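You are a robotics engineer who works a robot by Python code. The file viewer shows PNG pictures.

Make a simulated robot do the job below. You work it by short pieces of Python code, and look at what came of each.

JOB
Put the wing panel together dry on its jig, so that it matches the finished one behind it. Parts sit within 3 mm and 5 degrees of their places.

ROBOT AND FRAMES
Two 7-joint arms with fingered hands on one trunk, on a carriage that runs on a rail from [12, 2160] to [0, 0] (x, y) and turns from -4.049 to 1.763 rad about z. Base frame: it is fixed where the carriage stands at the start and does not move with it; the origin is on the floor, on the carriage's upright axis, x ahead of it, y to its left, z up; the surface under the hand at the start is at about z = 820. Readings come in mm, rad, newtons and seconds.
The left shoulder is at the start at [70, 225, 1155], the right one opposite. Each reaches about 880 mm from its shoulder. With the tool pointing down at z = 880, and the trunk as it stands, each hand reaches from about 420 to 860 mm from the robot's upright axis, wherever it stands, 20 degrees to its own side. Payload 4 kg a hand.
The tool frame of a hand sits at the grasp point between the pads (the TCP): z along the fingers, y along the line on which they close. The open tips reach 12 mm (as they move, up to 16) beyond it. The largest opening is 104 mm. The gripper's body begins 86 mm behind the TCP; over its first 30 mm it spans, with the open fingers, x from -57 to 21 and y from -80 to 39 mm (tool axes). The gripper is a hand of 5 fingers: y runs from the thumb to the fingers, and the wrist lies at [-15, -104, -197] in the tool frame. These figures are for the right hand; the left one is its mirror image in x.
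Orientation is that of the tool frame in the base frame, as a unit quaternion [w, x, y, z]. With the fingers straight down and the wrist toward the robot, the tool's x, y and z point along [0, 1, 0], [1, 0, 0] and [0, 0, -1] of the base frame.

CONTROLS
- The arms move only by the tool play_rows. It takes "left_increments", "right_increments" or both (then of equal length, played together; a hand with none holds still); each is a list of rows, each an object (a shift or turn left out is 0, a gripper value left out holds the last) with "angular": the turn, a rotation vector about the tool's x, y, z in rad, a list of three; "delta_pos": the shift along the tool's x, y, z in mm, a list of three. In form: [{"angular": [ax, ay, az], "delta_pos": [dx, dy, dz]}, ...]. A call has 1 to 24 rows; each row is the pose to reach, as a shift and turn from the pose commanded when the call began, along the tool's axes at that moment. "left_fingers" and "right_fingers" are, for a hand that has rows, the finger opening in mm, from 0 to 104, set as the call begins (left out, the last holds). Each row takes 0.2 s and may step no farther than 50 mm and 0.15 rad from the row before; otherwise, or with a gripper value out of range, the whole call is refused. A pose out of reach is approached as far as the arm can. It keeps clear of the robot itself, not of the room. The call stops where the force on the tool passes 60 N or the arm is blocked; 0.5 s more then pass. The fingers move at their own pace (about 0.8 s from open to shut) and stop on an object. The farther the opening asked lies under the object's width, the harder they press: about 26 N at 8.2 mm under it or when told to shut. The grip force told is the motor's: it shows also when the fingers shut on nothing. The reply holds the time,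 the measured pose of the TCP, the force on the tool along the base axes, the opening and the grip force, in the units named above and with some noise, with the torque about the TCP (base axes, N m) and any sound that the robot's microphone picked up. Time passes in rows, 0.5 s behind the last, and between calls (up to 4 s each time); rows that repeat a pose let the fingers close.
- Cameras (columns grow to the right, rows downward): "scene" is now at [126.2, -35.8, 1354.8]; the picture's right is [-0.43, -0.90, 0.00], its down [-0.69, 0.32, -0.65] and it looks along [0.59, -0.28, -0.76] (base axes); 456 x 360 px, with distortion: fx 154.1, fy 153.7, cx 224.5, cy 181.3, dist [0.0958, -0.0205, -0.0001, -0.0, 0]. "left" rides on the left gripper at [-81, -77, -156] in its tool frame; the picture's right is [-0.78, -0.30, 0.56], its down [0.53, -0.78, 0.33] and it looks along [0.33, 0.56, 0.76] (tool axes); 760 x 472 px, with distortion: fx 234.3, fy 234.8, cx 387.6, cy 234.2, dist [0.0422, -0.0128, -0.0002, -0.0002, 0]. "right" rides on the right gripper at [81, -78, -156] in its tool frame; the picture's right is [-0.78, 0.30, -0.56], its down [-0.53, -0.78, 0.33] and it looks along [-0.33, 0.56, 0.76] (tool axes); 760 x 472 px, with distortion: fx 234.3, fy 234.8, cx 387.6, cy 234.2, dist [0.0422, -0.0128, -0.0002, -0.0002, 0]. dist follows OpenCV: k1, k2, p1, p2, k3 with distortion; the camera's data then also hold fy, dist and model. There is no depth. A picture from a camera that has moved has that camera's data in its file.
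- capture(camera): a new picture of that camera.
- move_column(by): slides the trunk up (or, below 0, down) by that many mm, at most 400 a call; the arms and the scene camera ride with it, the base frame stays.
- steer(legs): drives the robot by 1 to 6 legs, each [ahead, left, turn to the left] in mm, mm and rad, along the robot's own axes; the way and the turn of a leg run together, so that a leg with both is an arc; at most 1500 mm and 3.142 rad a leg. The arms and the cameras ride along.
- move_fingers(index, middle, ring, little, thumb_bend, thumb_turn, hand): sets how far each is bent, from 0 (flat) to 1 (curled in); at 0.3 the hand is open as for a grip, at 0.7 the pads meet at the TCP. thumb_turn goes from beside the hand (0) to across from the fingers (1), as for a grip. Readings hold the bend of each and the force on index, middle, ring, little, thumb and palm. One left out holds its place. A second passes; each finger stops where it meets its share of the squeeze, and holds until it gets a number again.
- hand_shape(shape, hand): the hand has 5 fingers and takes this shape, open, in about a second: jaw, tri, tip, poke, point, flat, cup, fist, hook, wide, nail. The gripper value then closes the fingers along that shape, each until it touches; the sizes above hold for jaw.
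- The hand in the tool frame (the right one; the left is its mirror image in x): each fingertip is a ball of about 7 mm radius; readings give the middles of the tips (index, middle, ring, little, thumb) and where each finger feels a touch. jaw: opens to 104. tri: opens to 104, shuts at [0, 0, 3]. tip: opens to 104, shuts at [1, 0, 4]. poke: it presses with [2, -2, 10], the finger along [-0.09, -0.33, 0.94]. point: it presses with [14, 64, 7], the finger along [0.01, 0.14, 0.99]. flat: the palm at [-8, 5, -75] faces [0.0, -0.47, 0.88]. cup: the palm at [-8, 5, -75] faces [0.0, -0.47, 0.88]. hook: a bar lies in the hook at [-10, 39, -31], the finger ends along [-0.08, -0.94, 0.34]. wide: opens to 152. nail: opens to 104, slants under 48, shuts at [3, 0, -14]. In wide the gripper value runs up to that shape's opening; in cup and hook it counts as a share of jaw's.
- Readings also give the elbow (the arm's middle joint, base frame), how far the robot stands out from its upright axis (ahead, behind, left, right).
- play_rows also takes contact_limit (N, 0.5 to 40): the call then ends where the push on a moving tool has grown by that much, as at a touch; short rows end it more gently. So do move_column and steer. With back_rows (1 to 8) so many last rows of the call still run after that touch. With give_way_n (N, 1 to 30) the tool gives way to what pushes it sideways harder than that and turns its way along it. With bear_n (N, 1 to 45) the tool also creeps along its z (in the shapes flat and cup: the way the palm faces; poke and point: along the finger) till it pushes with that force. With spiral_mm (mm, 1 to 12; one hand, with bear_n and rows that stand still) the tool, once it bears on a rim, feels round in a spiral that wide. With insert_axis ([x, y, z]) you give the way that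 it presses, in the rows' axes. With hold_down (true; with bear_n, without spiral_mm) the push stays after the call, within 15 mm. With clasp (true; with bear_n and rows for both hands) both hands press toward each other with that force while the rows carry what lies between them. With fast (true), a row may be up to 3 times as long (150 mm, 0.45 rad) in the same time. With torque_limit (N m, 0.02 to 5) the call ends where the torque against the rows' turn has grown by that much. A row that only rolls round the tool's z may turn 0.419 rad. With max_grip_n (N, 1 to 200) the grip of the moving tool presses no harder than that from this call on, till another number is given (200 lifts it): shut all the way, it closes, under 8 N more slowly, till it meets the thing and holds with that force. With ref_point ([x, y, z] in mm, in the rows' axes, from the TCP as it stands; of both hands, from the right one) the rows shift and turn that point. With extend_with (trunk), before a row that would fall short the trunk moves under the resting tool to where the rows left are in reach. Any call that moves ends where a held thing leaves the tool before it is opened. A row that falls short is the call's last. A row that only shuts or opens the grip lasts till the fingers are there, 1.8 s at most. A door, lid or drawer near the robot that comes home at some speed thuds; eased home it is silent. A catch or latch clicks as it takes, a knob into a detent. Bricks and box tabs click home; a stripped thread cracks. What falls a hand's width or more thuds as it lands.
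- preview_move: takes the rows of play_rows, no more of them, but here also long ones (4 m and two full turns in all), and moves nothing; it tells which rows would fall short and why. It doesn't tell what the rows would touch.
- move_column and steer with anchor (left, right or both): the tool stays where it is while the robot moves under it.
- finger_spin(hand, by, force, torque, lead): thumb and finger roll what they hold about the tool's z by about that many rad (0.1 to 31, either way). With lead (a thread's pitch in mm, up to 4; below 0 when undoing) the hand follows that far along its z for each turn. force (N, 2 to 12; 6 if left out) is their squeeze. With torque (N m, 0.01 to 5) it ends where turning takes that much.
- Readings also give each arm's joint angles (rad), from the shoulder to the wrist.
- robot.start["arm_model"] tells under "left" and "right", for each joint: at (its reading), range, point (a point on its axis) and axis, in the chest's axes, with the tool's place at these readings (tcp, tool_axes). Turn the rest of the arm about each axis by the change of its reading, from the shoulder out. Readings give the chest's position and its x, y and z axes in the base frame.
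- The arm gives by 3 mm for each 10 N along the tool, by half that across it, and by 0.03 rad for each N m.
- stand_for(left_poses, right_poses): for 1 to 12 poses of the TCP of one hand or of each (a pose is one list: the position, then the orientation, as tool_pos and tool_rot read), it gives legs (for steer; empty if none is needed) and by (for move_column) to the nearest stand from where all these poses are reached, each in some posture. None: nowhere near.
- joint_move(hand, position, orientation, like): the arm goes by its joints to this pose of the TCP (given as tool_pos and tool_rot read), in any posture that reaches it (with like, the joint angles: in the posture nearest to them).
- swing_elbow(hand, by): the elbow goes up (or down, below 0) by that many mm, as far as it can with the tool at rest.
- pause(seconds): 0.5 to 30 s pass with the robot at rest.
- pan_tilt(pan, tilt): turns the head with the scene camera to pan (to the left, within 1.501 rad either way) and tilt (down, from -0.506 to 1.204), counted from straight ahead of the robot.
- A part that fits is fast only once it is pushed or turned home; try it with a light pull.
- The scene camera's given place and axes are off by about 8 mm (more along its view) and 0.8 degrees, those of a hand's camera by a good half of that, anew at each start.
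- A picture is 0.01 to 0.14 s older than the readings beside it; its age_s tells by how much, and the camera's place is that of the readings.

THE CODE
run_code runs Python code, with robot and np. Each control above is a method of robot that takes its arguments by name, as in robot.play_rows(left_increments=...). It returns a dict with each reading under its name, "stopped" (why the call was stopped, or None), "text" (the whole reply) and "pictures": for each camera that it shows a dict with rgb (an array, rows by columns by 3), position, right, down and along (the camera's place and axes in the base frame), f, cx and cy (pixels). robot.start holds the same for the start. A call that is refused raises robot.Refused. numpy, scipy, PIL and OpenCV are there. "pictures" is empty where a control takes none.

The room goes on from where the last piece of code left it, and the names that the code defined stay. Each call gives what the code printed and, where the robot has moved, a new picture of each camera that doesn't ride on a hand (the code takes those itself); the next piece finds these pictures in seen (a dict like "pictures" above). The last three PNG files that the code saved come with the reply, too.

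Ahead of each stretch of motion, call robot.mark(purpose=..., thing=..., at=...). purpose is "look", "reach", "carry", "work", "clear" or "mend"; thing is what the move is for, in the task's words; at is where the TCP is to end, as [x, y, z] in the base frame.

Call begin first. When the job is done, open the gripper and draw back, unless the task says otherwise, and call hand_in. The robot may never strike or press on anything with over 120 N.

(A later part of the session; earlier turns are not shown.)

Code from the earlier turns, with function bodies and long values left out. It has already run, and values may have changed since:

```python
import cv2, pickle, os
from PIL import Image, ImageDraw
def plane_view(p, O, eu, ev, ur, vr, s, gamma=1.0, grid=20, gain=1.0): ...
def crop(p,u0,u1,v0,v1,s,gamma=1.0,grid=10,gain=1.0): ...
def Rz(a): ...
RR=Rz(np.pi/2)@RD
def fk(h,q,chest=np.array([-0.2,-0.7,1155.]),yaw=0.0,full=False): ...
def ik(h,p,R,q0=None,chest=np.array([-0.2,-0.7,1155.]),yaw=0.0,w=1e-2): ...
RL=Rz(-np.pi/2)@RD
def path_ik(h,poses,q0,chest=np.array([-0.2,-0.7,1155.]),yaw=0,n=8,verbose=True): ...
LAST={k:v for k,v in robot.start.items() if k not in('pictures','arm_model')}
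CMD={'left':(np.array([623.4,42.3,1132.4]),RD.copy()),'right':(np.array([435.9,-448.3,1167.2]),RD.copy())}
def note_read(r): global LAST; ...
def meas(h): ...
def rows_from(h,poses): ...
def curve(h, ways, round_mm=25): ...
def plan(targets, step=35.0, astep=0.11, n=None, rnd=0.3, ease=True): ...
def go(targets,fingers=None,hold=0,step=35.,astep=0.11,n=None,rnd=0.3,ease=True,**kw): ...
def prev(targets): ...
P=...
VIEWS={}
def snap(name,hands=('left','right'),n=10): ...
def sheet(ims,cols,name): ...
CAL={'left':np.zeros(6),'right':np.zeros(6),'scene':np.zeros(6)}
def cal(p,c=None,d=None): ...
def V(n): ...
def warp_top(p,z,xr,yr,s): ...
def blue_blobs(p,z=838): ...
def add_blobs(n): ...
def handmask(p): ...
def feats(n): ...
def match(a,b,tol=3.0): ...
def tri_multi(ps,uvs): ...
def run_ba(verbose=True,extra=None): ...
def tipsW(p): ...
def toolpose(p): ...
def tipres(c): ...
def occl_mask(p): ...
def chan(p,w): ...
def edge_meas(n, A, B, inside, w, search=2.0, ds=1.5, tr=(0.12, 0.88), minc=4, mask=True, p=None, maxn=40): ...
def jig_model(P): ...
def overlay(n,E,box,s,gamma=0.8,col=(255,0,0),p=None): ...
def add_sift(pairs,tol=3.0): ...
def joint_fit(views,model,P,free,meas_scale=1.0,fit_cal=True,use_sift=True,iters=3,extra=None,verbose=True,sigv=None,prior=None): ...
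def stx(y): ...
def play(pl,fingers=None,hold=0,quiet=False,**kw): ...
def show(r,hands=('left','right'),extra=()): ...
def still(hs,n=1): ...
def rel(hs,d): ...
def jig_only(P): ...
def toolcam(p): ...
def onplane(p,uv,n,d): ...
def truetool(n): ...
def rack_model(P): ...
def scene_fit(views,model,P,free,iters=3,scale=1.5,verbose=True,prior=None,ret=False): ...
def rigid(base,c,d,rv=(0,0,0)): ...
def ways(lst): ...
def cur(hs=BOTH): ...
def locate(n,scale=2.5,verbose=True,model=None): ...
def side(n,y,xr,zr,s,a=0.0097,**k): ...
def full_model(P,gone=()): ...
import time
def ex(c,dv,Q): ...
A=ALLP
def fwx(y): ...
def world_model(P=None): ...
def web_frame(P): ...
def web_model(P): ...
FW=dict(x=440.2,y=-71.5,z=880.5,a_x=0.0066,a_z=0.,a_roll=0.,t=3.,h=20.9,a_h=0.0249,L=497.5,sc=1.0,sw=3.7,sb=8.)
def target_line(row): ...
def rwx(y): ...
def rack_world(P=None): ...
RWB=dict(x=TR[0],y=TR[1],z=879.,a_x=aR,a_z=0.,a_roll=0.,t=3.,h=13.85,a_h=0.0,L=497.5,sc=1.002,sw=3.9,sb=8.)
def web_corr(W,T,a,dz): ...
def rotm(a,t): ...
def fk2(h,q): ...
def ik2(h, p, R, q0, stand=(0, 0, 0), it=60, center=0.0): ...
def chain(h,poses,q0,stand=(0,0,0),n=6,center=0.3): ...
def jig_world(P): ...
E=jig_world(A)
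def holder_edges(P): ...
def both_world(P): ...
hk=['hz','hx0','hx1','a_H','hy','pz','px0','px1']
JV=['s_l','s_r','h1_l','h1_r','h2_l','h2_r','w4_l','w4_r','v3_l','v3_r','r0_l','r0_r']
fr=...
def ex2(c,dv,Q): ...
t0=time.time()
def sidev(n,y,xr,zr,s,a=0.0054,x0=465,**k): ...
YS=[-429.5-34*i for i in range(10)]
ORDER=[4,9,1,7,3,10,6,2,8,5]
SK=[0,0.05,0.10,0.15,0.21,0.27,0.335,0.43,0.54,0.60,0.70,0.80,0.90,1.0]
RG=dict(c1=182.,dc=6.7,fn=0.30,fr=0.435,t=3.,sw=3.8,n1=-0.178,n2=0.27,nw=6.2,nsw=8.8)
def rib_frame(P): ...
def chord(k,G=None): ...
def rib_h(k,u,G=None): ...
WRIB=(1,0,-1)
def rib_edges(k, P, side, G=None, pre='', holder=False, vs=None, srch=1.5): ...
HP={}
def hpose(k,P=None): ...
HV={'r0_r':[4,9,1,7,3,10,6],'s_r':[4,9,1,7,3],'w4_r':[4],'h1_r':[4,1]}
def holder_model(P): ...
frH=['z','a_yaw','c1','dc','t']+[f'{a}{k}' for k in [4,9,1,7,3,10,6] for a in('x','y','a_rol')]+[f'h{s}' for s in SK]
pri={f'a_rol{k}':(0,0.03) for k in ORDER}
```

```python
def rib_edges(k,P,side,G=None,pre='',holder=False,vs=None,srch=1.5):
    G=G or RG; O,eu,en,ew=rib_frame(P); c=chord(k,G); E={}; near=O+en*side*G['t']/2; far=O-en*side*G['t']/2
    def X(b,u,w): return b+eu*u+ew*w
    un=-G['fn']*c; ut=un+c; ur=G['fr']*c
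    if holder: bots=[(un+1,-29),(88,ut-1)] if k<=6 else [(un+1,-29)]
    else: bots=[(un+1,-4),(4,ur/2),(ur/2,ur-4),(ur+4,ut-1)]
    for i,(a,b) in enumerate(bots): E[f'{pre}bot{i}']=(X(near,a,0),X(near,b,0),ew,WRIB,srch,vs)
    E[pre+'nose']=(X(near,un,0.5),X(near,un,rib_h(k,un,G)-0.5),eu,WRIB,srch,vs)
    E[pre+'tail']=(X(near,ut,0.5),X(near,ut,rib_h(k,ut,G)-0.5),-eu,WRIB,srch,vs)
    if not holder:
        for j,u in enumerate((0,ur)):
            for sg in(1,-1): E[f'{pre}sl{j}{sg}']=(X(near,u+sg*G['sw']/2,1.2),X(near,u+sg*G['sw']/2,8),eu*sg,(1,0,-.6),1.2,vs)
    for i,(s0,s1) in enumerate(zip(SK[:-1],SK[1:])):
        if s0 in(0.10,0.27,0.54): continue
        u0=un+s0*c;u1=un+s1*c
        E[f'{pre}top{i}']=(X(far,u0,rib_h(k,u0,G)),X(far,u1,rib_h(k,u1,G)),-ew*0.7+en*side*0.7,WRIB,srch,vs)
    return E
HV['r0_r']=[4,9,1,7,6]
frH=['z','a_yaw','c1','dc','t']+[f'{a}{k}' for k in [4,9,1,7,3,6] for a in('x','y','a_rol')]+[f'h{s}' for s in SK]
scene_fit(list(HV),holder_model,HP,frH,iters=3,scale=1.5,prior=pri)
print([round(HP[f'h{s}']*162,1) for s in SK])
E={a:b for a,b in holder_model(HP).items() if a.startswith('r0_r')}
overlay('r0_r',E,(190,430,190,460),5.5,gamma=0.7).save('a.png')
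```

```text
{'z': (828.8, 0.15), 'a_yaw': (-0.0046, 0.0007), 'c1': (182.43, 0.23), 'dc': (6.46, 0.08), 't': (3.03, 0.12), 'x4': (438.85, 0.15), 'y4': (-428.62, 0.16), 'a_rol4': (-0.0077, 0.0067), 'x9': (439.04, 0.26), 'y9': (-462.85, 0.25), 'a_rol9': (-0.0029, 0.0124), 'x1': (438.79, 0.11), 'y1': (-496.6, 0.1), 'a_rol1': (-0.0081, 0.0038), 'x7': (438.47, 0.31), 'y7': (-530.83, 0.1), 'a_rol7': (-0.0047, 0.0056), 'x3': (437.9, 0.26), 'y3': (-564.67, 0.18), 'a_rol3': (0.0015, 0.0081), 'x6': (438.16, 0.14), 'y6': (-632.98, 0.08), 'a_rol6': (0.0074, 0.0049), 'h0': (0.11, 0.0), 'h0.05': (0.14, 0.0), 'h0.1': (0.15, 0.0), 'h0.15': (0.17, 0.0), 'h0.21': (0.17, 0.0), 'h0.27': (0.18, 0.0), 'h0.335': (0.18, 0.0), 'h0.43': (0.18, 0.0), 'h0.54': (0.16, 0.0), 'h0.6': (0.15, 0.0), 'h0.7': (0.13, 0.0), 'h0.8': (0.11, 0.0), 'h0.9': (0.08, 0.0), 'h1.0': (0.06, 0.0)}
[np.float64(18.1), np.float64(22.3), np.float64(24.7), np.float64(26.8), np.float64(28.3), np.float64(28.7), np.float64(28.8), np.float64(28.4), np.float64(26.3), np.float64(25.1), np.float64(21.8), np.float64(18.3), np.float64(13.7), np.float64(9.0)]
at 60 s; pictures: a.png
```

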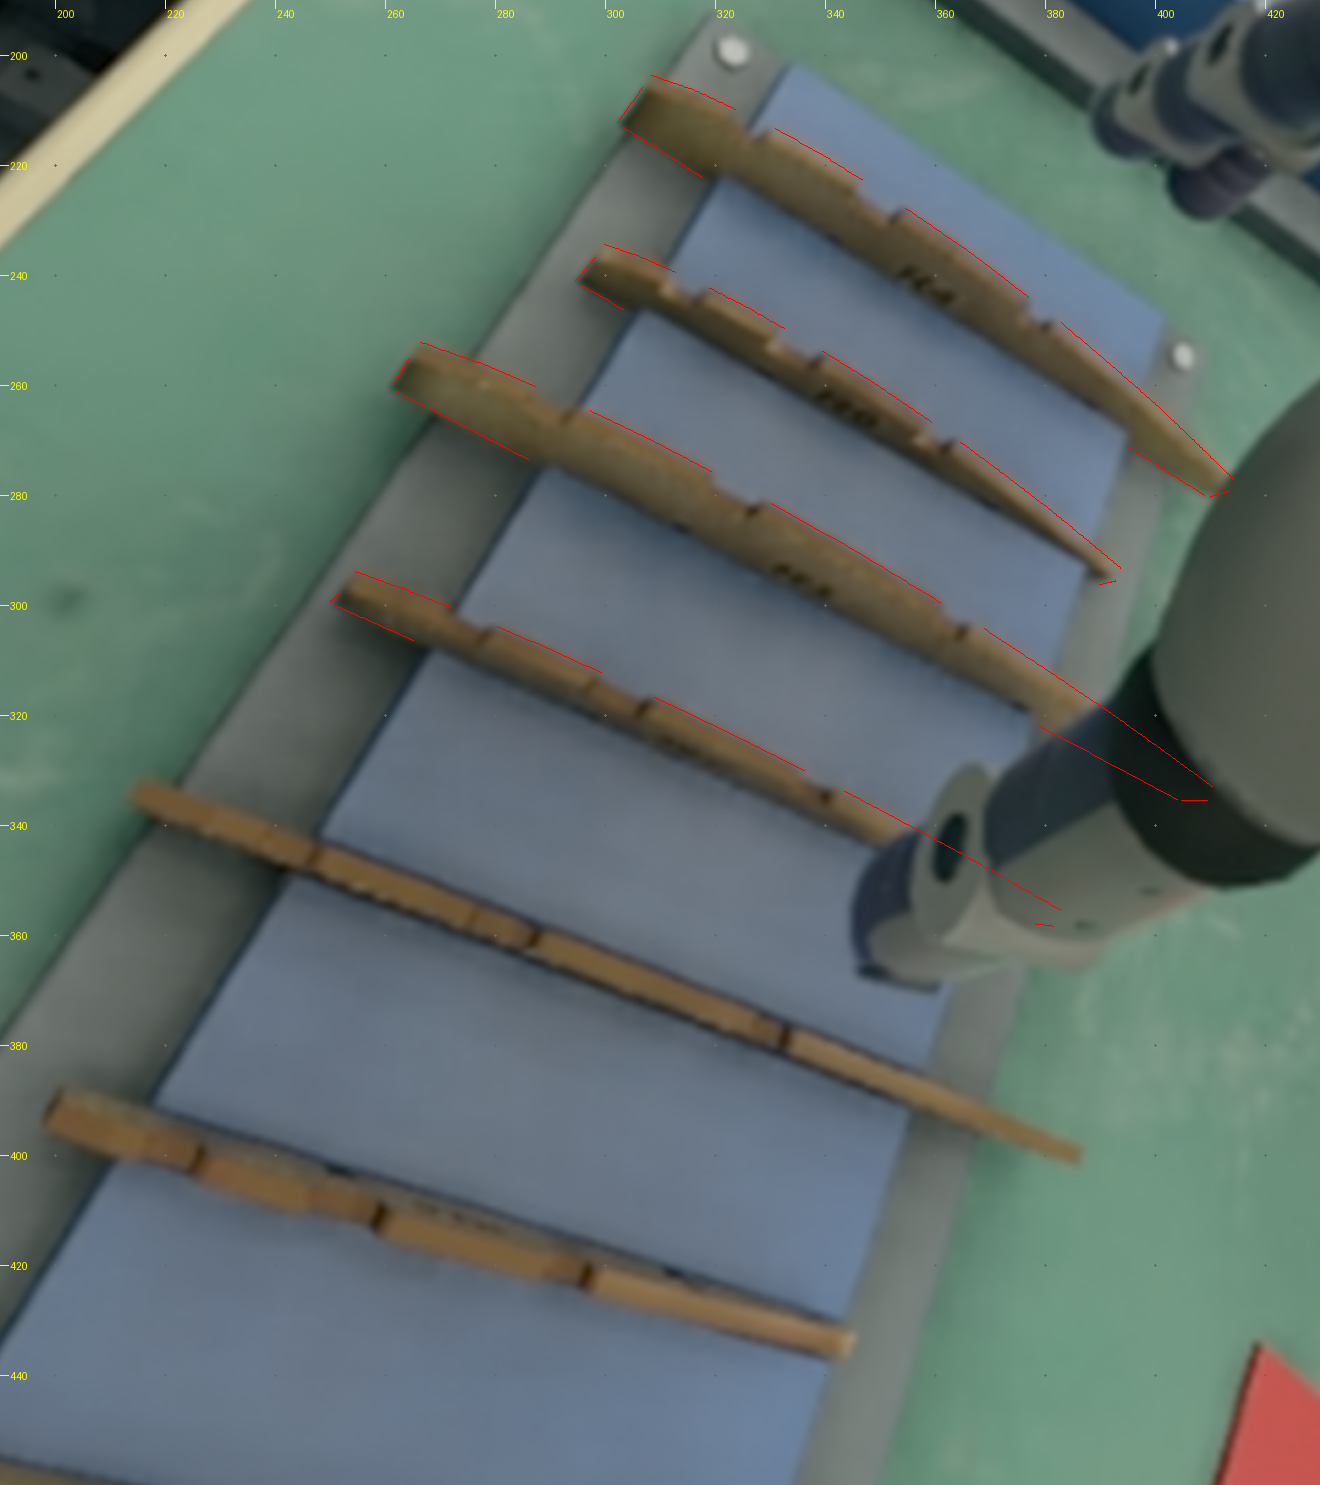

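```python
for k in RG: RG[k]=float(HP[k])
for i,k in enumerate(ORDER): HP[f'y{k}']=-428.65-34.04*i; HP[f'x{k}']=438.9-0.0048*34*i; HP[f'a_rol{k}']=0.
RRh=Rz(-0.005)@RR; RLh=Rz(-0.005)@RL
def ug(k): return max(19.5,0.138*chord(k))
def rib_grip(k,ori):
    u=ug(k); top_=HP['z']+rib_h(k,u); depth=5.8 if k<8 else 5.2
    sy=1 if ori is RRh else -1      # base y of the tool's y
    return np.array([HP[f'x{k}']+u,HP[f'y{k}']-0.005*u+0.7*sy,top_-depth+3.5-0.6])
g=rib_grip(1,RRh); print(g)
RI=('right',)
robot.mark(purpose='reach',thing='rib 1',at=list(map(float,g)))
r=go({'right':[(g+[0,0,32],RRh),(g,RRh)]},fingers={'right':13},n=11)
print(LAST['right_fingertips'])
robot.mark(purpose='carry',thing='rib 1',at=[465,153,864])
r=play(still(RI,3),fingers={'right':0},max_grip_n=7.8); print(LAST['right_fingertips'])
snap('k1a',RI); locate('k1a_r',model=lambda P:both_world(A))
def fit_rib(n,k,P0,holder=False,free=('x','y','z','a_yaw','a_pit','a_rol'),sig=(2,1.5,1,0.03,0.02,0.05),scale=2.0,extra_views=(),verbose=True):
    P=dict(P0); vs=[n]+list(extra_views)
    def model(Q):
        E={}
        for v in vs: E.update(rib_edges(k,Q,1 if VIEWS[v]['position'][1]>P0['y'] else -1,None,v,holder,{v}))
        return E
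    pr={a:(P0[a],s) for a,s in zip(('x','y','z','a_yaw','a_pit','a_rol'),sig) if a in free}
    scene_fit(vs,model,P,list(free),iters=4,scale=scale,prior=pr,verbose=verbose)
    return P,model(P)
P1,E=fit_rib('k1a_r',1,hpose(1),True)
overlay('k1a_r',E,(230,530,170,400),5,gamma=0.7).save('a.png')
```

```text
[ 463.74909905 -496.1558775   857.734458  ]
t 62.4 stopped: None
  right [463.6, -494.9, 859.5] cmd [ 463.7 -496.2  857.7] rot [0.002 0.004 0.005] F [1.1, -0.2, 0.4] T [-0.01, 0.01, -0.02] gap 12.3 grip 0.0 ff [0.0, 0.0, 0.0, 0.0, 0.1, 0.0]
[[8.8, 14.1, 3.9], [-10.0, 14.2, 3.9], [-25.0, -6.5, -55.6], [-37.6, -8.1, -61.4], [-0.2, -13.9, 3.0]]
t 64.0 stopped: None
  right [463.7, -495.1, 859.4] cmd [ 463.7 -496.2  857.7] rot [0.002 0.004 0.005] F [-0.9, 0.3, -0.8] T [-0.01, 0.01, 0.02] gap 1.9 grip 7.9 ff [3.2, 3.3, 0.0, 0.0, 6.6, 0.0]
  * left_mean force [-0.13, 0.12, 0.03]
  * right_mean force [-0.08, -0.08, 0.21]
  * right_touch [[8.9, 2.1, 2.5], [-8.9, 1.7, 2.8], None, None, [-0.1, -0.6, 2.8]]
[[8.4, 6.5, 4.1], [-9.1, 6.7, 2.8], [-24.3, -6.4, -61.2], [-35.8, -8.7, -67.0], [-0.2, -6.9, 1.8]]
k1a right cam in tool [  81.   -77.9 -154.4] cam-cmd [  80.1  -77.5 -156.3] [ 0.6674 -0.6774 -2.5038]
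k1a_r dv [-0.1 -0.7 -0.3] [-0.2 -0.6  1.4] tool [ 463.68 -494.25  858.61] -cmd [-0.07  1.91  0.87] [0.0042 0.0016 0.0063] edges 68 med 0.2
{'x': (438.78, 0.17), 'y': (-496.48, 0.66), 'z': (828.84, 0.98), 'a_yaw': (-0.0086, 0.0139), 'a_pit': (-0.011, 0.0141), 'a_rol': (0.0013, 0.0448)}
at 64 s; pictures: scene, a.png
```

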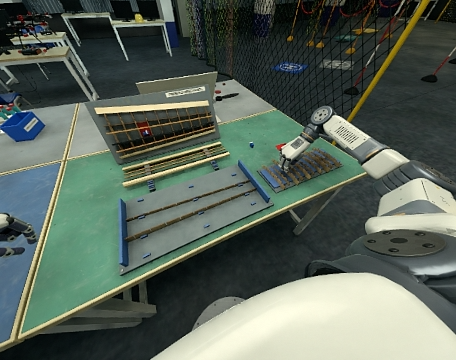

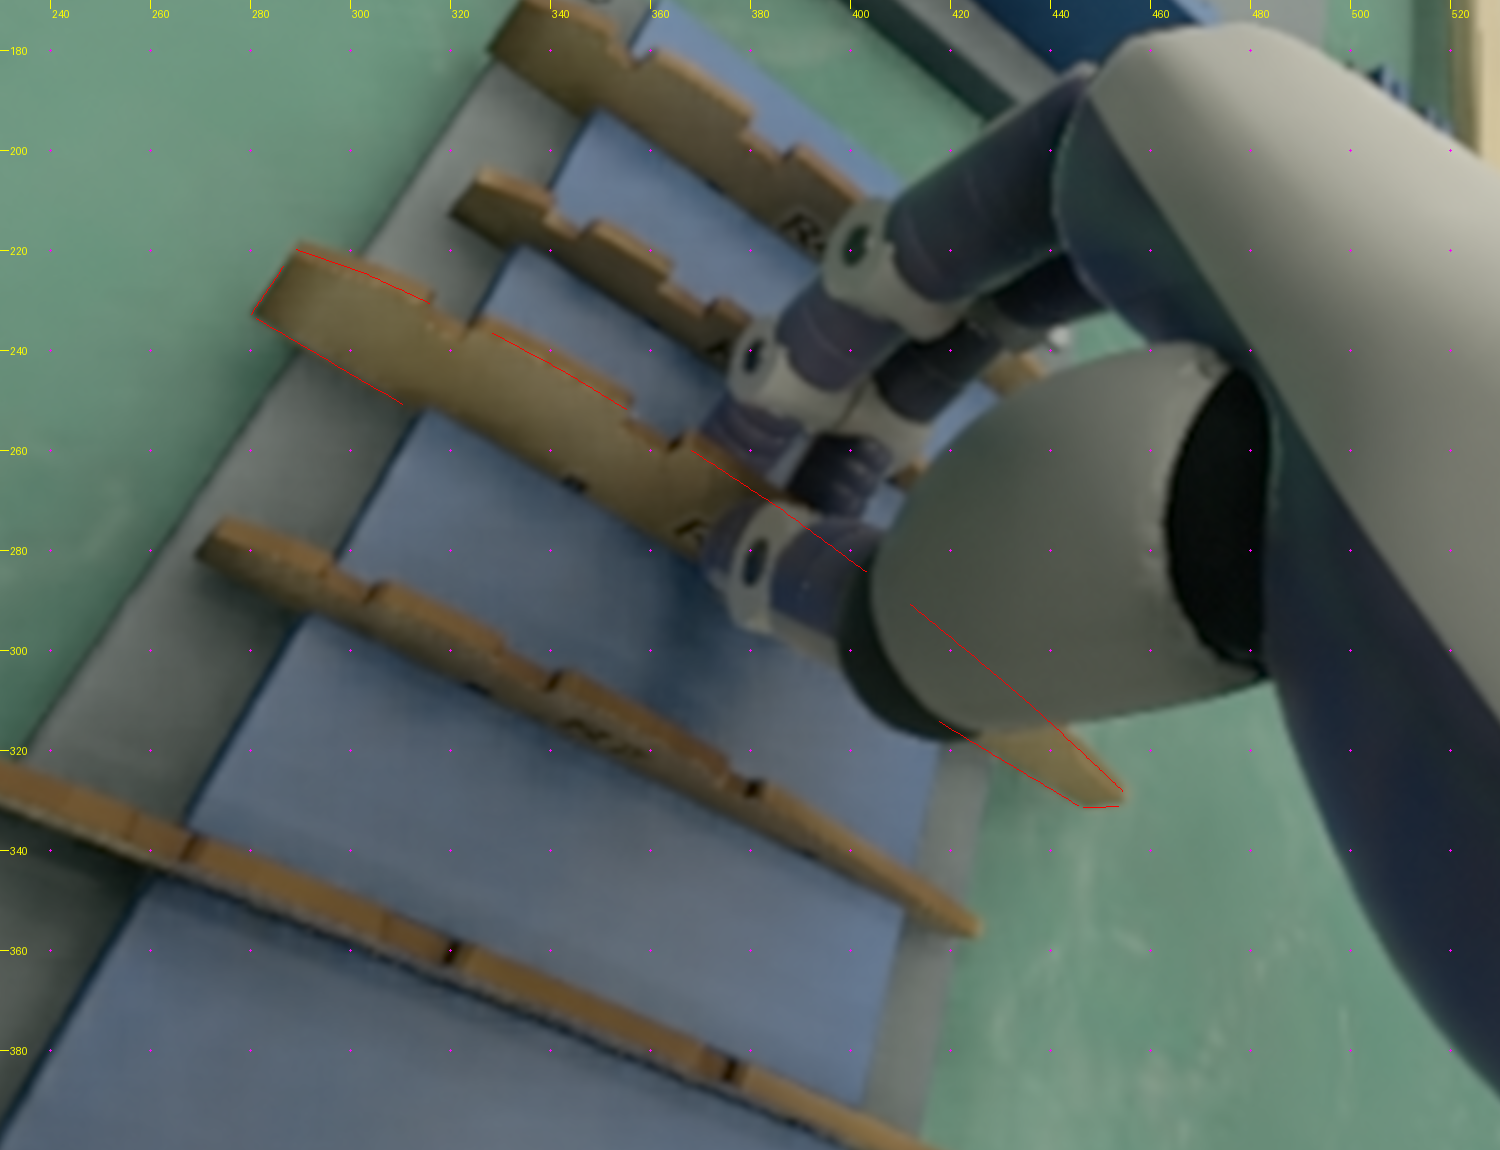

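```python
def mk_mask(poly):
    m=np.ones((472,760),np.uint8); cv2.fillPoly(m,[np.array(poly,np.int32)],0); m[:3]=0;m[-3:]=0;m[:,:3]=0;m[:,-3:]=0; return m
MASK_TRI=mk_mask([(760,268),(655,268),(590,218),(490,170),(450,174),(440,181),(405,204),(392,214),(389,229),(373,235),(367,255),(370,266),(366,278),(373,298),(395,307),(403,319),(420,321),(445,317),(483,310),(498,355),(528,400),(560,420),(580,472),(760,472)])
TF,aF=target_line('F'); TR,aR=target_line('R'); print(TF,aF,TR,aR)
FW.update(x=TF[0],y=TF[1]-0.2,z=A['z0']+0.3,a_x=aF,a_z=0,a_roll=0); RWB.update(x=TR[0],y=TR[1]-0.2,z=A['z0']+0.3,a_x=aR,a_z=0,a_roll=0)
def station(k):
    u=225-50*(k-1); O,ex,ey,ez=web_frame(FW); f=O+ey*u*FW['sc']; O,ex,ey,ez=web_frame(RWB); r_=O+ey*u*RWB['sc']
    return f,r_,FW['z']+FW['h']+FW['a_h']*u
def rib_in_tool(P,n):
    t,R=truetool(n); O,eu,en,ew=rib_frame(P); return R.T@(O-t),R.T@np.array([eu,en,ew]).T
def rib_from_tool(rt,t,R):
    O=t+R@rt[0]; eu,en,ew=(R@rt[1]).T
    return dict(x=O[0],y=O[1],z=O[2],a_yaw=eu[1]/eu[0],a_pit=eu[2]/eu[0],a_rol=ew[1]/ew[2])
VIEWS['k1a_r']['free']=MASK_TRI
P1,E=fit_rib('k1a_r',1,hpose(1),True,sig=(1,0.4,0.3,0.01,0.003,0.08),scale=2.5)
RT1=rib_in_tool(P1,'k1a_r'); print(RT1)
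f,r_,zt=station(1); print(f,r_,zt)
p0,R0_=CMD['right']; d=f-np.array([P1['x'],P1['y'],P1['z']]); d[2]=zt+3-P1['z']; d[1]+=0.5
hov=p0+d
r=go({'right':[(p0+[0,0,30],RRh),(p0+[0,25,62],RRh),(np.array([hov[0],hov[1]-40,p0[2]+62]),RRh),(hov,RRh)]},step=42,hold=1)
snap('k1b'); VIEWS['k1b_r']['free']=MASK_TRI
crop(VIEWS['k1b_r'],0,760,0,472,2,gamma=0.8,grid=50).save('a.png'); crop(VIEWS['k1b_l'],380,760,0,236,4,gamma=0.8,grid=50).save('b.png')
print(LAST['right_joint angles'],LAST['right_elbow'])
```

```text
[439.07118732 -71.68091086 834.38851976] 0.0051770366419173 [505.31561529 -72.02340328 834.38851976] 0.06285589230950411
{'x': (438.82, 0.07), 'y': (-496.44, 0.14), 'z': (828.78, 0.3), 'a_yaw': (-0.0092, 0.0014), 'a_pit': (-0.0042, 0.0031), 'a_rol': (0.096, 0.0038)}
(array([24.81720402, -2.28654879, 29.85908429]), array([[-0.99994153, -0.01022718, -0.00351433],
       [-0.01052653,  0.99496656,  0.0996531 ],
       [ 0.00247747,  0.09968427, -0.99501603]]))
[440.23600495 153.11607401 834.68851976] [519.45856532 152.782551   834.68851976] 861.1910197638771
t 68.7 stopped: None
  right [466.0, 151.8, 895.3] cmd [465.2 153.9 893.1] rot [ 0.     0.004 -0.001] F [-1.3, 0.4, -0.2] T [0.0, 0.0, 0.02] gap 2.0 grip 7.8 ff [3.4, 3.2, 0.0, 0.0, 6.6, 0.1]
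  * right_touch [[9.6, 1.6, 2.7], [-8.8, 2.4, 1.8], None, None, [-0.1, -1.3, 2.8]]
k1b left cam in tool [ -80.7  -78.  -155.3] cam-cmd [ -80.9  -79.9 -155.5] [0.6784 0.6771 2.5084]
k1b right cam in tool [  82.1  -77.8 -155.9] cam-cmd [  80.7  -79.8 -158.4] [ 0.6724 -0.6743 -2.5119]
[1.0, 0.061, -1.051, 1.564, 1.155, -1.354, -0.323] [361.8, -228.2, 977.9]
at 69 s; pictures: scene, a.png, b.png
```

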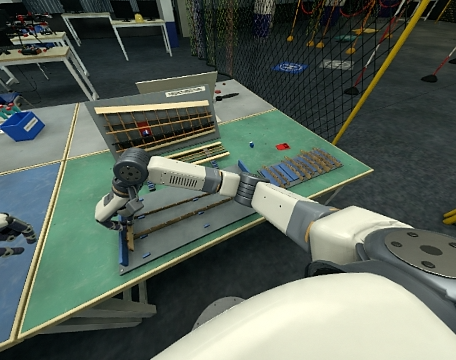

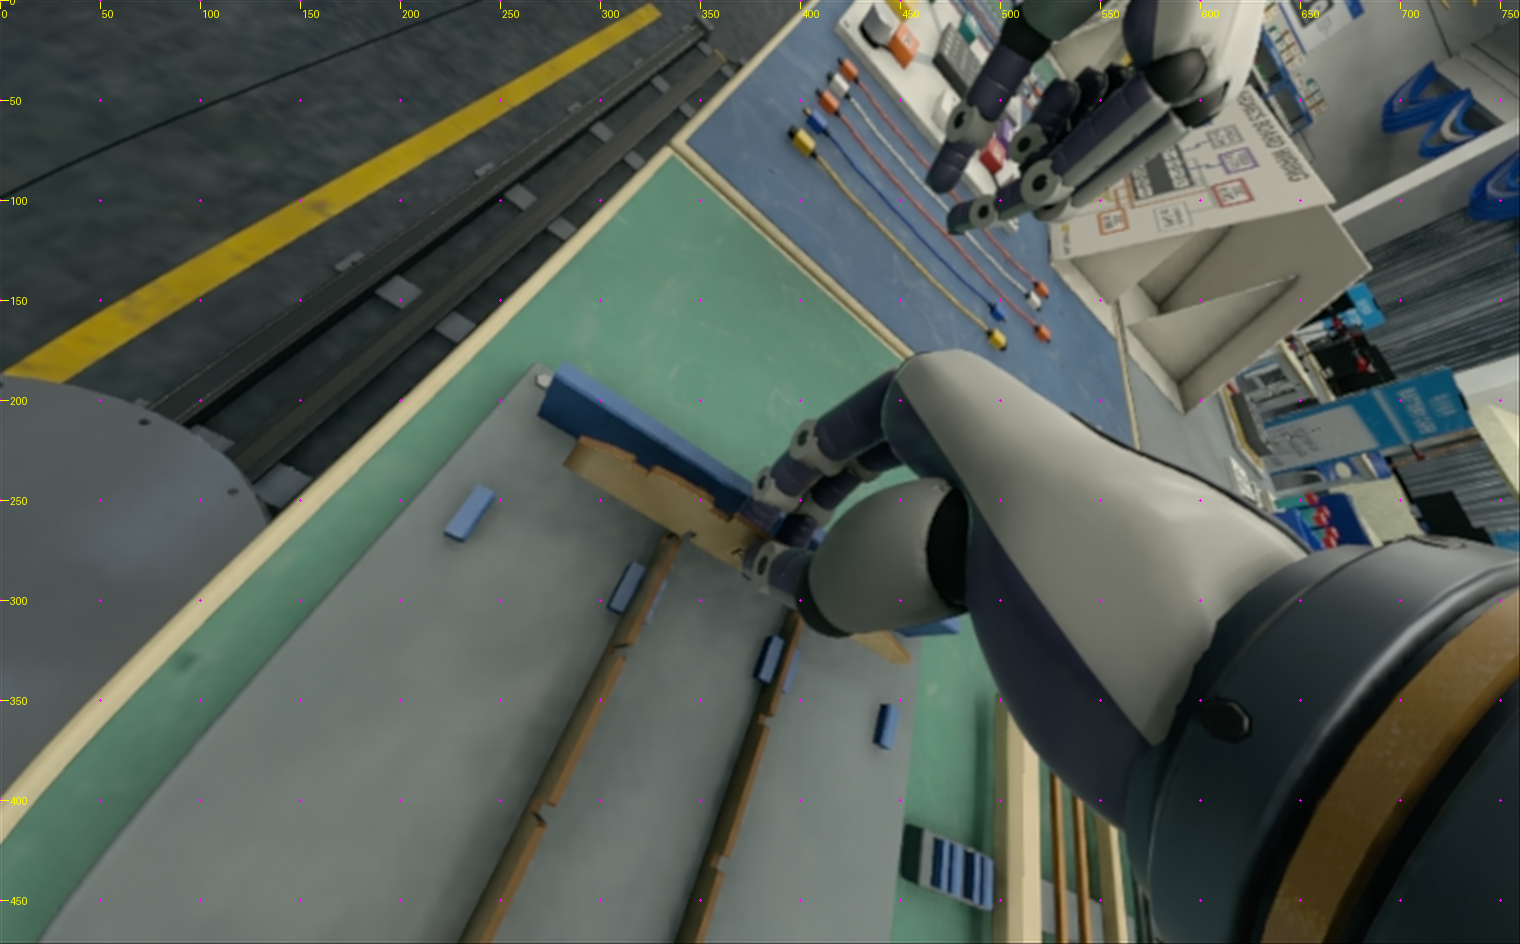

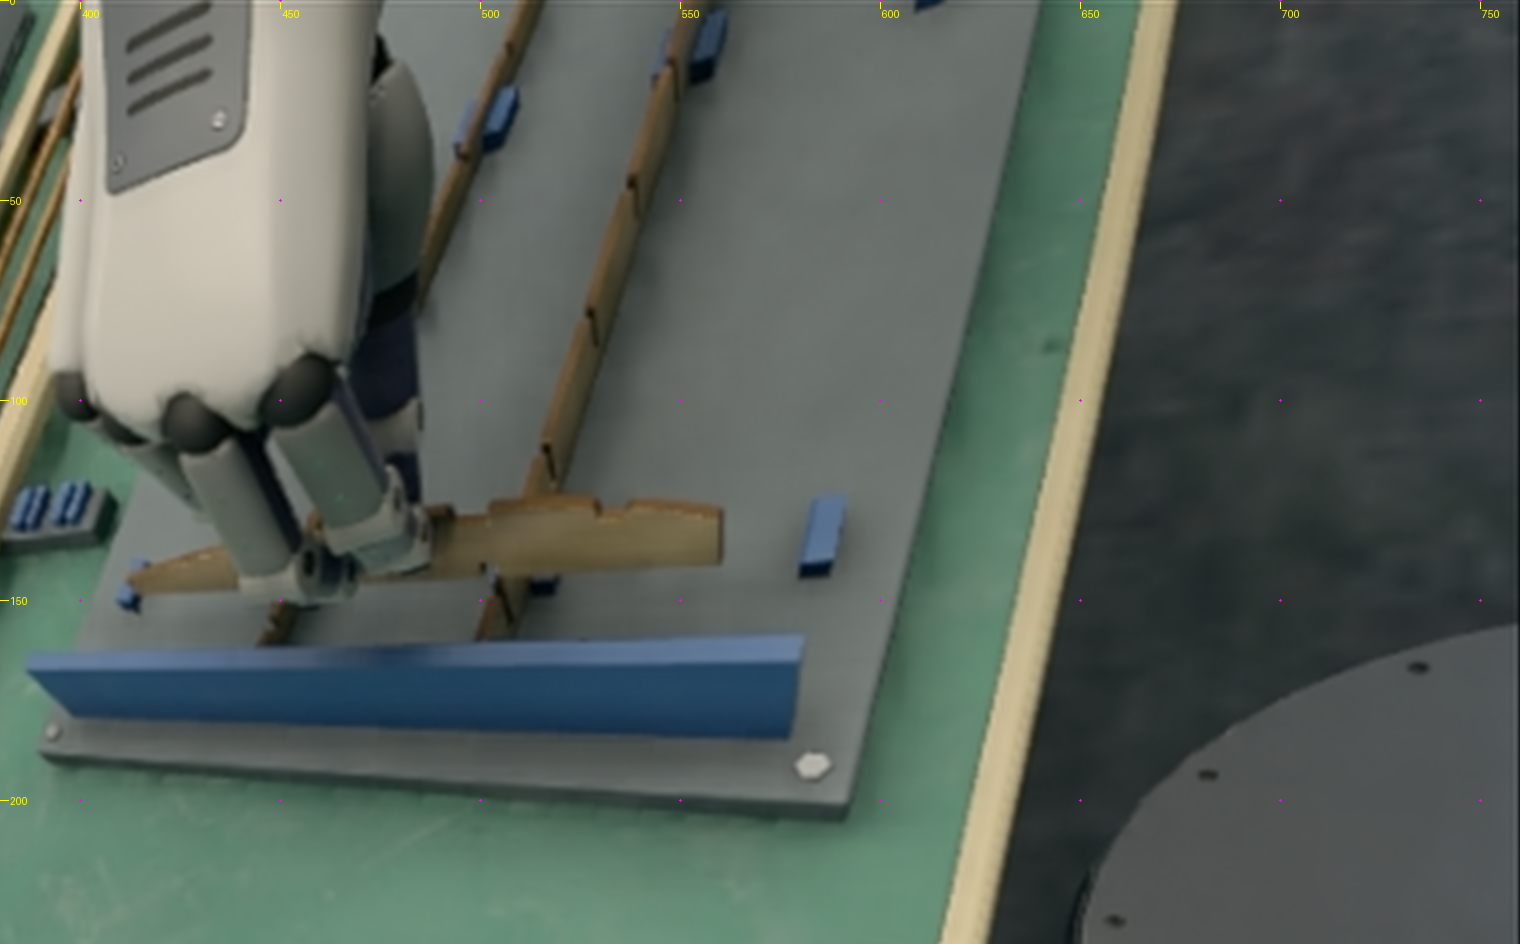

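```python
def web_edges(P,campos,pre='',vs=None,slots=True,skip=()):
    O,ex,ey,ez=web_frame(P); E={}; t=P['t']/2; h=lambda u:P['h']+P['a_h']*u; W=(1,0,-1)
    for i in range(11):
        u0=min(P['L']/2-1,(225-50*(i-1))*P['sc']-5); u1=max(-P['L']/2+1,(225-50*i)*P['sc']+5)
        mid=O+ey*(u0+u1)/2; dv=campos-mid; s=np.sign(dv@ex); dist=np.linalg.norm(dv)
        if dist>420: continue
        steep=abs(dv@ex)/max(dv@ez,1)
        if steep>0.15 and i not in(1,5,9): E[f'{pre}bot{i}']=(O+s*ex*t+ey*u0,O+s*ex*t+ey*u1,ez+(-s*ex),(1,-.2,-.8),1.2,vs)
        E[f'{pre}topfar{i}']=(O-s*ex*t+ey*u0+ez*h(u0),O-s*ex*t+ey*u1+ez*h(u1),s*ex,W,1.5,vs)
        E[f'{pre}topnear{i}']=(O+s*ex*t+ey*u0+ez*h(u0),O+s*ex*t+ey*u1+ez*h(u1),-s*ex,(1,-.6,-.2),1.2,vs)
    if slots:
        for i in range(10):
            if i+1 in skip: continue
            u=(225-50*i)*P['sc']; dv=campos-(O+ey*u); s=np.sign(dv@ex)
            if np.linalg.norm(dv)>330 or abs(dv@ex)/max(dv@ez,1)<0.15: continue
            for sg in(1,-1):
                uu=u+sg*P['sw']/2
                E[f'{pre}slot{i}{sg}']=(O+s*ex*t+ey*uu+ez*(P['sb']+0.5),O+s*ex*t+ey*uu+ez*(h(u)-1.5),ey*sg,(1,0,-0.6),1.2,vs)
    return E
for n in ['k1b_l','k1b_r']: locate(n)
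WW={**{'F'+k:v for k,v in FW.items()},**{'R'+k:v for k,v in RWB.items()}}
def sub(P,pre): return {k[len(pre):]:v for k,v in P.items() if k.startswith(pre)}
def webs_model(views):
    pos={n:V(n)['position'] for n in views}
    def m(P):
        E={}
        for n in views:
            for w in 'FR': E.update(web_edges(sub(P,w),pos[n],n+w,{n}))
        return E
    return m
vs=['k1b_r','k1b_l','r0_l']
scene_fit(vs,webs_model(vs),WW,['Fx','Fy','Fa_x','Fa_roll','Rx','Ry','Ra_x','Ra_roll','Fz','Rz'],iters=3,scale=1.5,prior={'Fz':(834.7,.4),'Rz':(834.7,.4),'Fa_x':(aF,0.001),'Ra_x':(aR,0.001),'Fx':(TF[0],.4),'Rx':(TR[0],.4)})
P0=rib_from_tool(RT1,*truetool('k1b_r')); print(P0)
P,E=fit_rib('k1b_r',1,P0,extra_views=['k1b_l'],sig=(1,1.5,1,0.03,0.02,0.08),scale=2.5)
print(station(1), rib_in_tool(P,'k1b_r'))
Ew=webs_model(['k1b_r','k1b_l'])(WW)
def only(E,n): return {k:e for k,e in E.items() if len(e)<6 or e[5] is None or n in e[5]}
overlay('k1b_r',only({**E,**Ew},'k1b_r'),(230,480,200,450),5.5,gamma=0.7).save('a.png')
overlay('k1b_l',only({**E,**Ew},'k1b_l'),(400,590,60,180),8,gamma=0.7).save('b.png')
```

```text
k1b_l dv [-0.  -0.8 -0.2] [-0.8 -1.7 -0.2] tool [469.17 340.34 960.46] -cmd [-0.83  0.34  0.46] [-0.0039 -0.0048  0.0017] edges 23 med 0.18
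k1b_r dv [-0.3 -0.4  0.8] [1.  0.7 0.5] tool [465.55 152.71 894.85] -cmd [ 0.38 -1.2   1.71] [ 0.0019  0.0021 -0.0035] edges 22 med 0.23
Traceback (most recent call last):
  File "code52", line 33, in <module>
    scene_fit(vs,webs_model(vs),WW,['Fx','Fy','Fa_x','Fa_roll','Rx','Ry','Ra_x','Ra_roll','Fz','Rz'],iters=3,scale=1.5,prior={'Fz':(834.7,.4),'Rz':(834.7,.4),'Fa_x':(aF,0.001),'Ra_x':(aR,0.001),'Fx':(TF[0],.4),'Rx':(TR[0],.4)})
    ~~~~~~~~~^^^^^^^^^^^^^^^^^^^^^^^^^^^^^^^^^^^^^^^^^^^^^^^^^^^^^^^^^^^^^^^^^^^^^^^^^^^^^^^^^^^^^^^^^^^^^^^^^^^^^^^^^^^^^^^^^^^^^^^^^^^^^^^^^^^^^^^^^^^^^^^^^^^^^^^^^^^^^^^^^^^^^^^^^^^^^^^^^^^^^^^^^^^^^^^^^^^^^^^^^^^^^^^^^^^^^^
  File "code25", line 53, in scene_fit
    s=least_squares(f,[P[k] for k in free],loss='cauchy',f_scale=0.7,x_scale='jac',max_nfev=15); P.update(zip(free,s.x))
  File "code25", line 48, in f
    A,B=E[m['k']][:2]; res.append(((proj(pv[m['n']],A+(B-A)*m['t'][:,None])-m['uv'])*m['N']).sum(1))
        ~^^^^^^^^
KeyError: 'k1b_rFbot2'
at 69 s; pictures: none, as the robot has not moved
```

```python
def web_edges(P,Pref,campos,pre='',vs=None,slots=True,skip=(),maxd=420):
    O,ex,ey,ez=web_frame(P); O_,ex_,ey_,ez_=web_frame(Pref); E={}; t=P['t']/2; h=lambda u:P['h']+P['a_h']*u; W=(1,0,-1)
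    for i in range(11):
        u0=min(P['L']/2-1,(225-50*(i-1))*P['sc']-5); u1=max(-P['L']/2+1,(225-50*i)*P['sc']+5)
        dv=campos-(O_+ey_*(250-50*i)); s=np.sign(dv@ex_); dist=np.linalg.norm(dv)
        if dist>maxd: continue
        steep=abs(dv@ex_)/max(dv@ez_,1)
        if steep>0.15 and i not in(1,5,9): E[f'{pre}bot{i}']=(O+s*ex*t+ey*u0,O+s*ex*t+ey*u1,ez+(-s*ex),(1,-.2,-.8),1.2,vs)
        E[f'{pre}topfar{i}']=(O-s*ex*t+ey*u0+ez*h(u0),O-s*ex*t+ey*u1+ez*h(u1),s*ex,W,1.5,vs)
        E[f'{pre}topnear{i}']=(O+s*ex*t+ey*u0+ez*h(u0),O+s*ex*t+ey*u1+ez*h(u1),-s*ex,(1,-.6,-.2),1.2,vs)
    if slots:
        for i in range(10):
            if i+1 in skip: continue
            u=(225-50*i)*P['sc']; dv=campos-(O_+ey_*(225-50*i)); s=np.sign(dv@ex_)
            if np.linalg.norm(dv)>330 or abs(dv@ex_)/max(dv@ez_,1)<0.15: continue
            for sg in(1,-1):
                uu=u+sg*P['sw']/2
                E[f'{pre}slot{i}{sg}']=(O+s*ex*t+ey*uu+ez*(P['sb']+0.5),O+s*ex*t+ey*uu+ez*(h(u)-1.5),ey*sg,(1,0,-0.6),1.2,vs)
    return E
def webs_model(views,skip=()):
    pos={n:V(n)['position'] for n in views}; ref={'F':dict(FW),'R':dict(RWB)}
    def m(P):
        E={}
        for n in views:
            for w in 'FR': E.update(web_edges(sub(P,w),ref[w],pos[n],n+w,{n},skip=skip))
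        return E
    return m
scene_fit(vs,webs_model(vs),WW,['Fx','Fy','Fa_x','Fa_roll','Rx','Ry','Ra_x','Ra_roll','Fz','Rz'],iters=3,scale=1.5,prior={'Fz':(834.7,.4),'Rz':(834.7,.4),'Fa_x':(aF,0.001),'Ra_x':(aR,0.001),'Fx':(TF[0],.4),'Rx':(TR[0],.4)})
P0=rib_from_tool(RT1,*truetool('k1b_r')); print(P0)
P,E=fit_rib('k1b_r',1,P0,extra_views=['k1b_l'],sig=(1,1.5,1,0.03,0.02,0.08),scale=2.5)
print(station(1), rib_in_tool(P,'k1b_r'))
Ew=webs_model(['k1b_r','k1b_l'])(WW)
def only(E,n): return {k:e for k,e in E.items() if len(e)<6 or e[5] is None or n in e[5]}
overlay('k1b_r',only({**E,**Ew},'k1b_r'),(230,480,200,450),5.5,gamma=0.7).save('a.png')
overlay('k1b_l',only({**E,**Ew},'k1b_l'),(400,590,60,180),8,gamma=0.7).save('b.png')
```

```text
{'Fx': (440.04, 0.16), 'Fy': (-72.11, 0.13), 'Fa_x': (0.0, 0.0), 'Fa_roll': (-0.03, 0.0), 'Rx': (505.37, 0.42), 'Ry': (-142.67, 10.97), 'Ra_x': (0.06, 0.0), 'Ra_roll': (-0.31, 0.01), 'Fz': (835.11, 0.54), 'Rz': (834.67, 0.4)}
{'x': np.float64(440.6474717537016), 'y': np.float64(150.69065019855034), 'z': np.float64(865.0417148478064), 'a_yaw': np.float64(-0.019055673782905597), 'a_pit': np.float64(-0.00461312184113193), 'a_rol': np.float64(0.09816650562264032)}
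{'x': (441.0, 0.05), 'y': (150.77, 0.05), 'z': (865.55, 0.06), 'a_yaw': (-0.0256, 0.0006), 'a_pit': (-0.0018, 0.0009), 'a_rol': (0.0945, 0.0028)}
(array([440.23600495, 153.11607401, 834.68851976]), array([519.45856532, 152.782551  , 834.68851976]), np.float64(861.1910197638771)) (array([24.46789046, -2.19845221, 29.34563595]), array([[-0.99985512, -0.01697681, -0.00123847],
       [-0.01701734,  0.99524849,  0.09586894],
       [-0.00039496,  0.09587612, -0.9953932 ]]))
at 69 s; pictures: a.png, b.png
```

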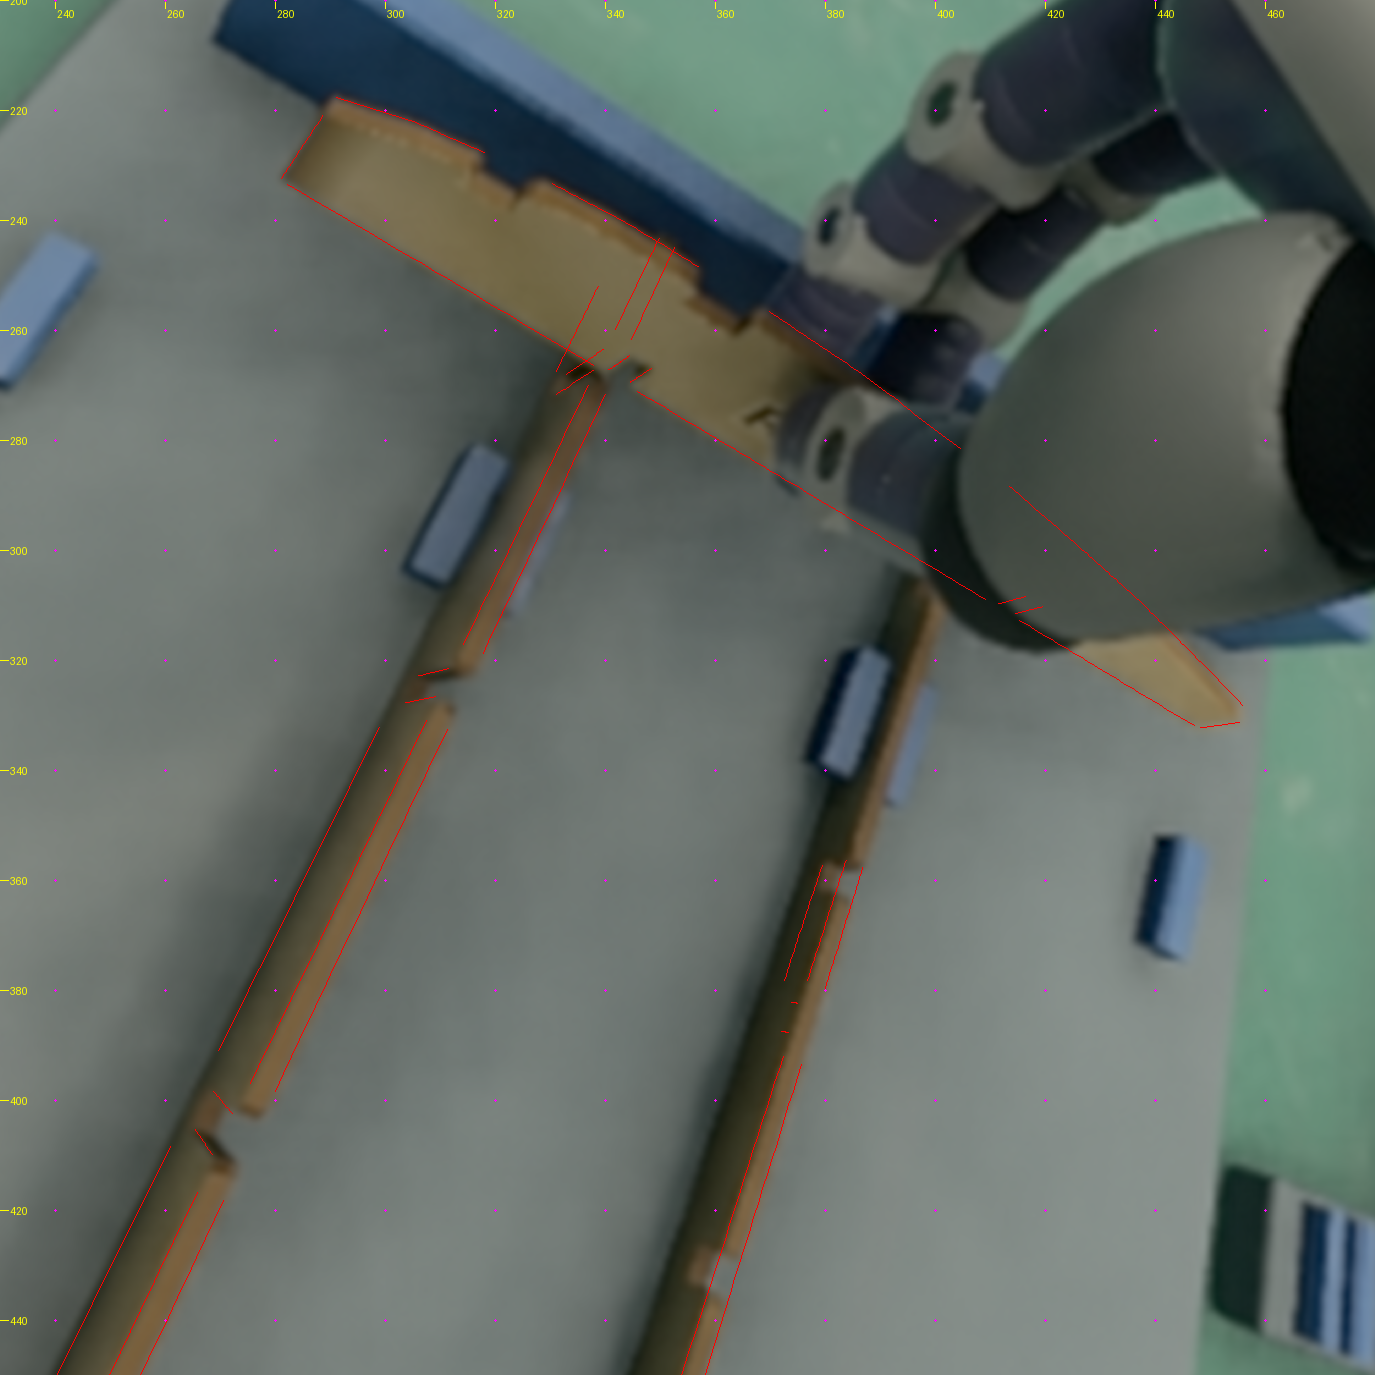

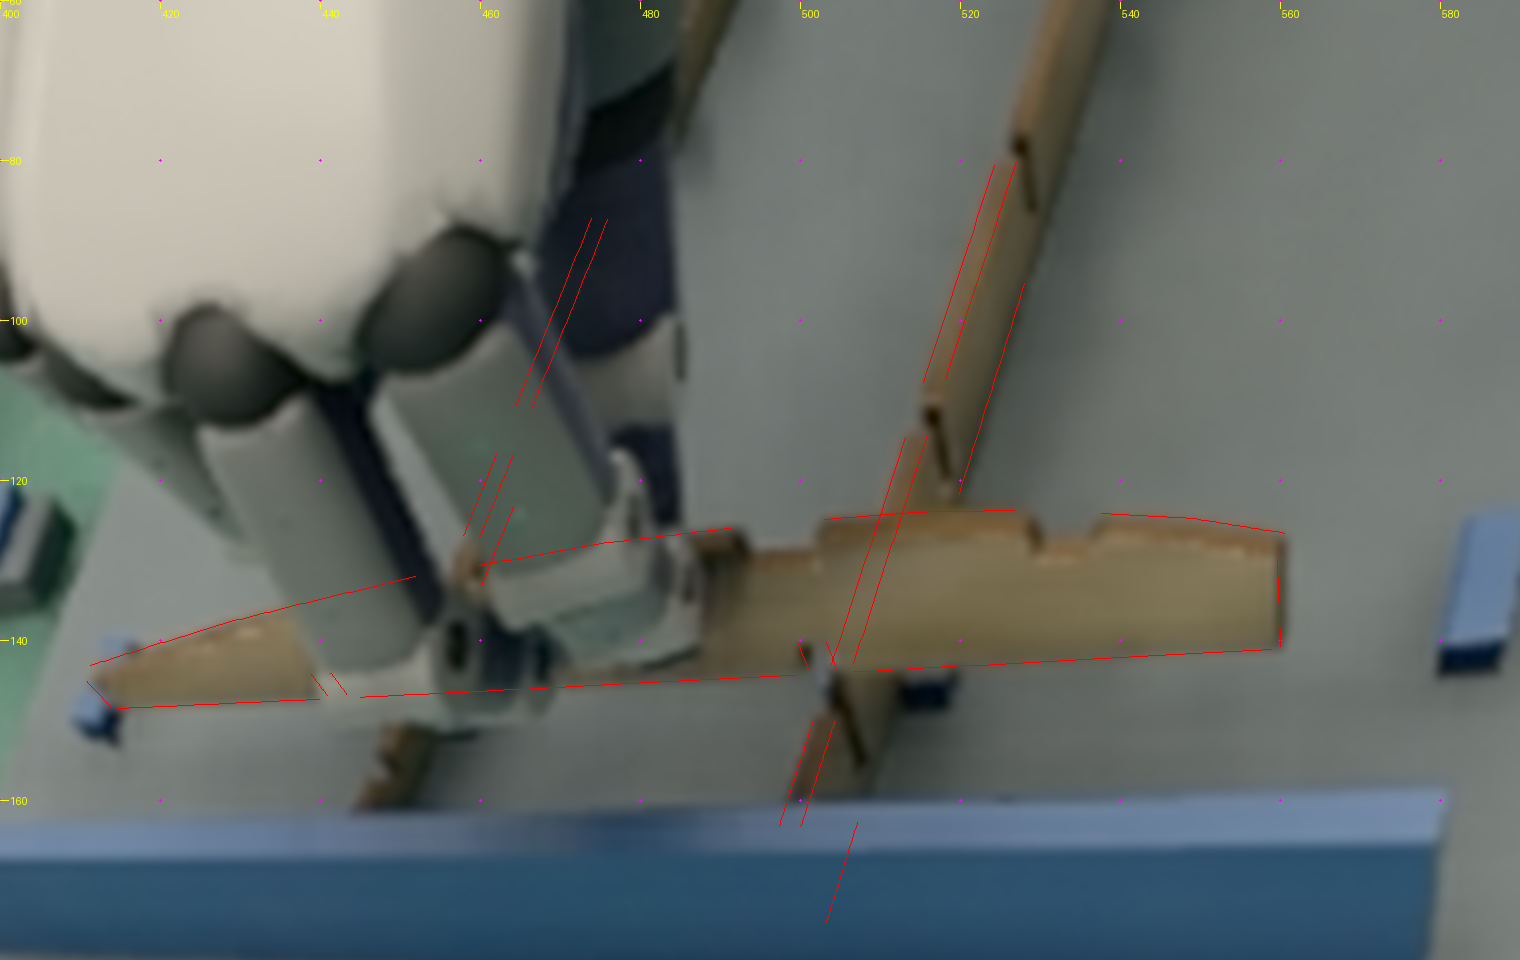

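```python
def web_top(n,P,ur=(250,-250),s=6,w=14):
    O,ex,ey,ez=web_frame(P); return plane_view(V(n),O+ez*P['h'],ey+ez*P['a_h'],ex,ur,(w,-w),s,gamma=0.6,grid=25)
ims=[web_top(n,P_,(250,0)) for P_ in (FW,RWB) for n in ['k1b_r','k1b_l','r0_l']]+[web_top('v5_l',FW,(250,0))]
for im in ims:
    d=ImageDraw.Draw(im)
    for u in(225,175,125,75,25): d.line([(250-u)*6,20,(250-u)*6,55],fill=(255,0,0)); d.line([(250-u)*6,115,(250-u)*6,160],fill=(255,0,0))
sheet(ims,1,'a.png'); print(FW,RWB)
```

```text
{'x': np.float64(439.07118731745754), 'y': np.float64(-71.88091086195259), 'z': np.float64(834.6885197638771), 'a_x': np.float64(0.0051770366419173), 'a_z': 0, 'a_roll': 0, 't': 3.0, 'h': 20.9, 'a_h': 0.0249, 'L': 497.5, 'sc': 1.0, 'sw': np.float64(3.78335715802535), 'sb': 8.0} {'x': np.float64(505.3156152874572), 'y': np.float64(-72.22340328244232), 'z': np.float64(834.6885197638771), 'a_x': np.float64(0.06285589230950411), 'a_z': 0, 'a_roll': 0, 't': 3.0, 'h': 13.85, 'a_h': 0.0, 'L': 497.5, 'sc': 1.002, 'sw': 3.9, 'sb': 8.0}
at 69 s; pictures: a.png
```

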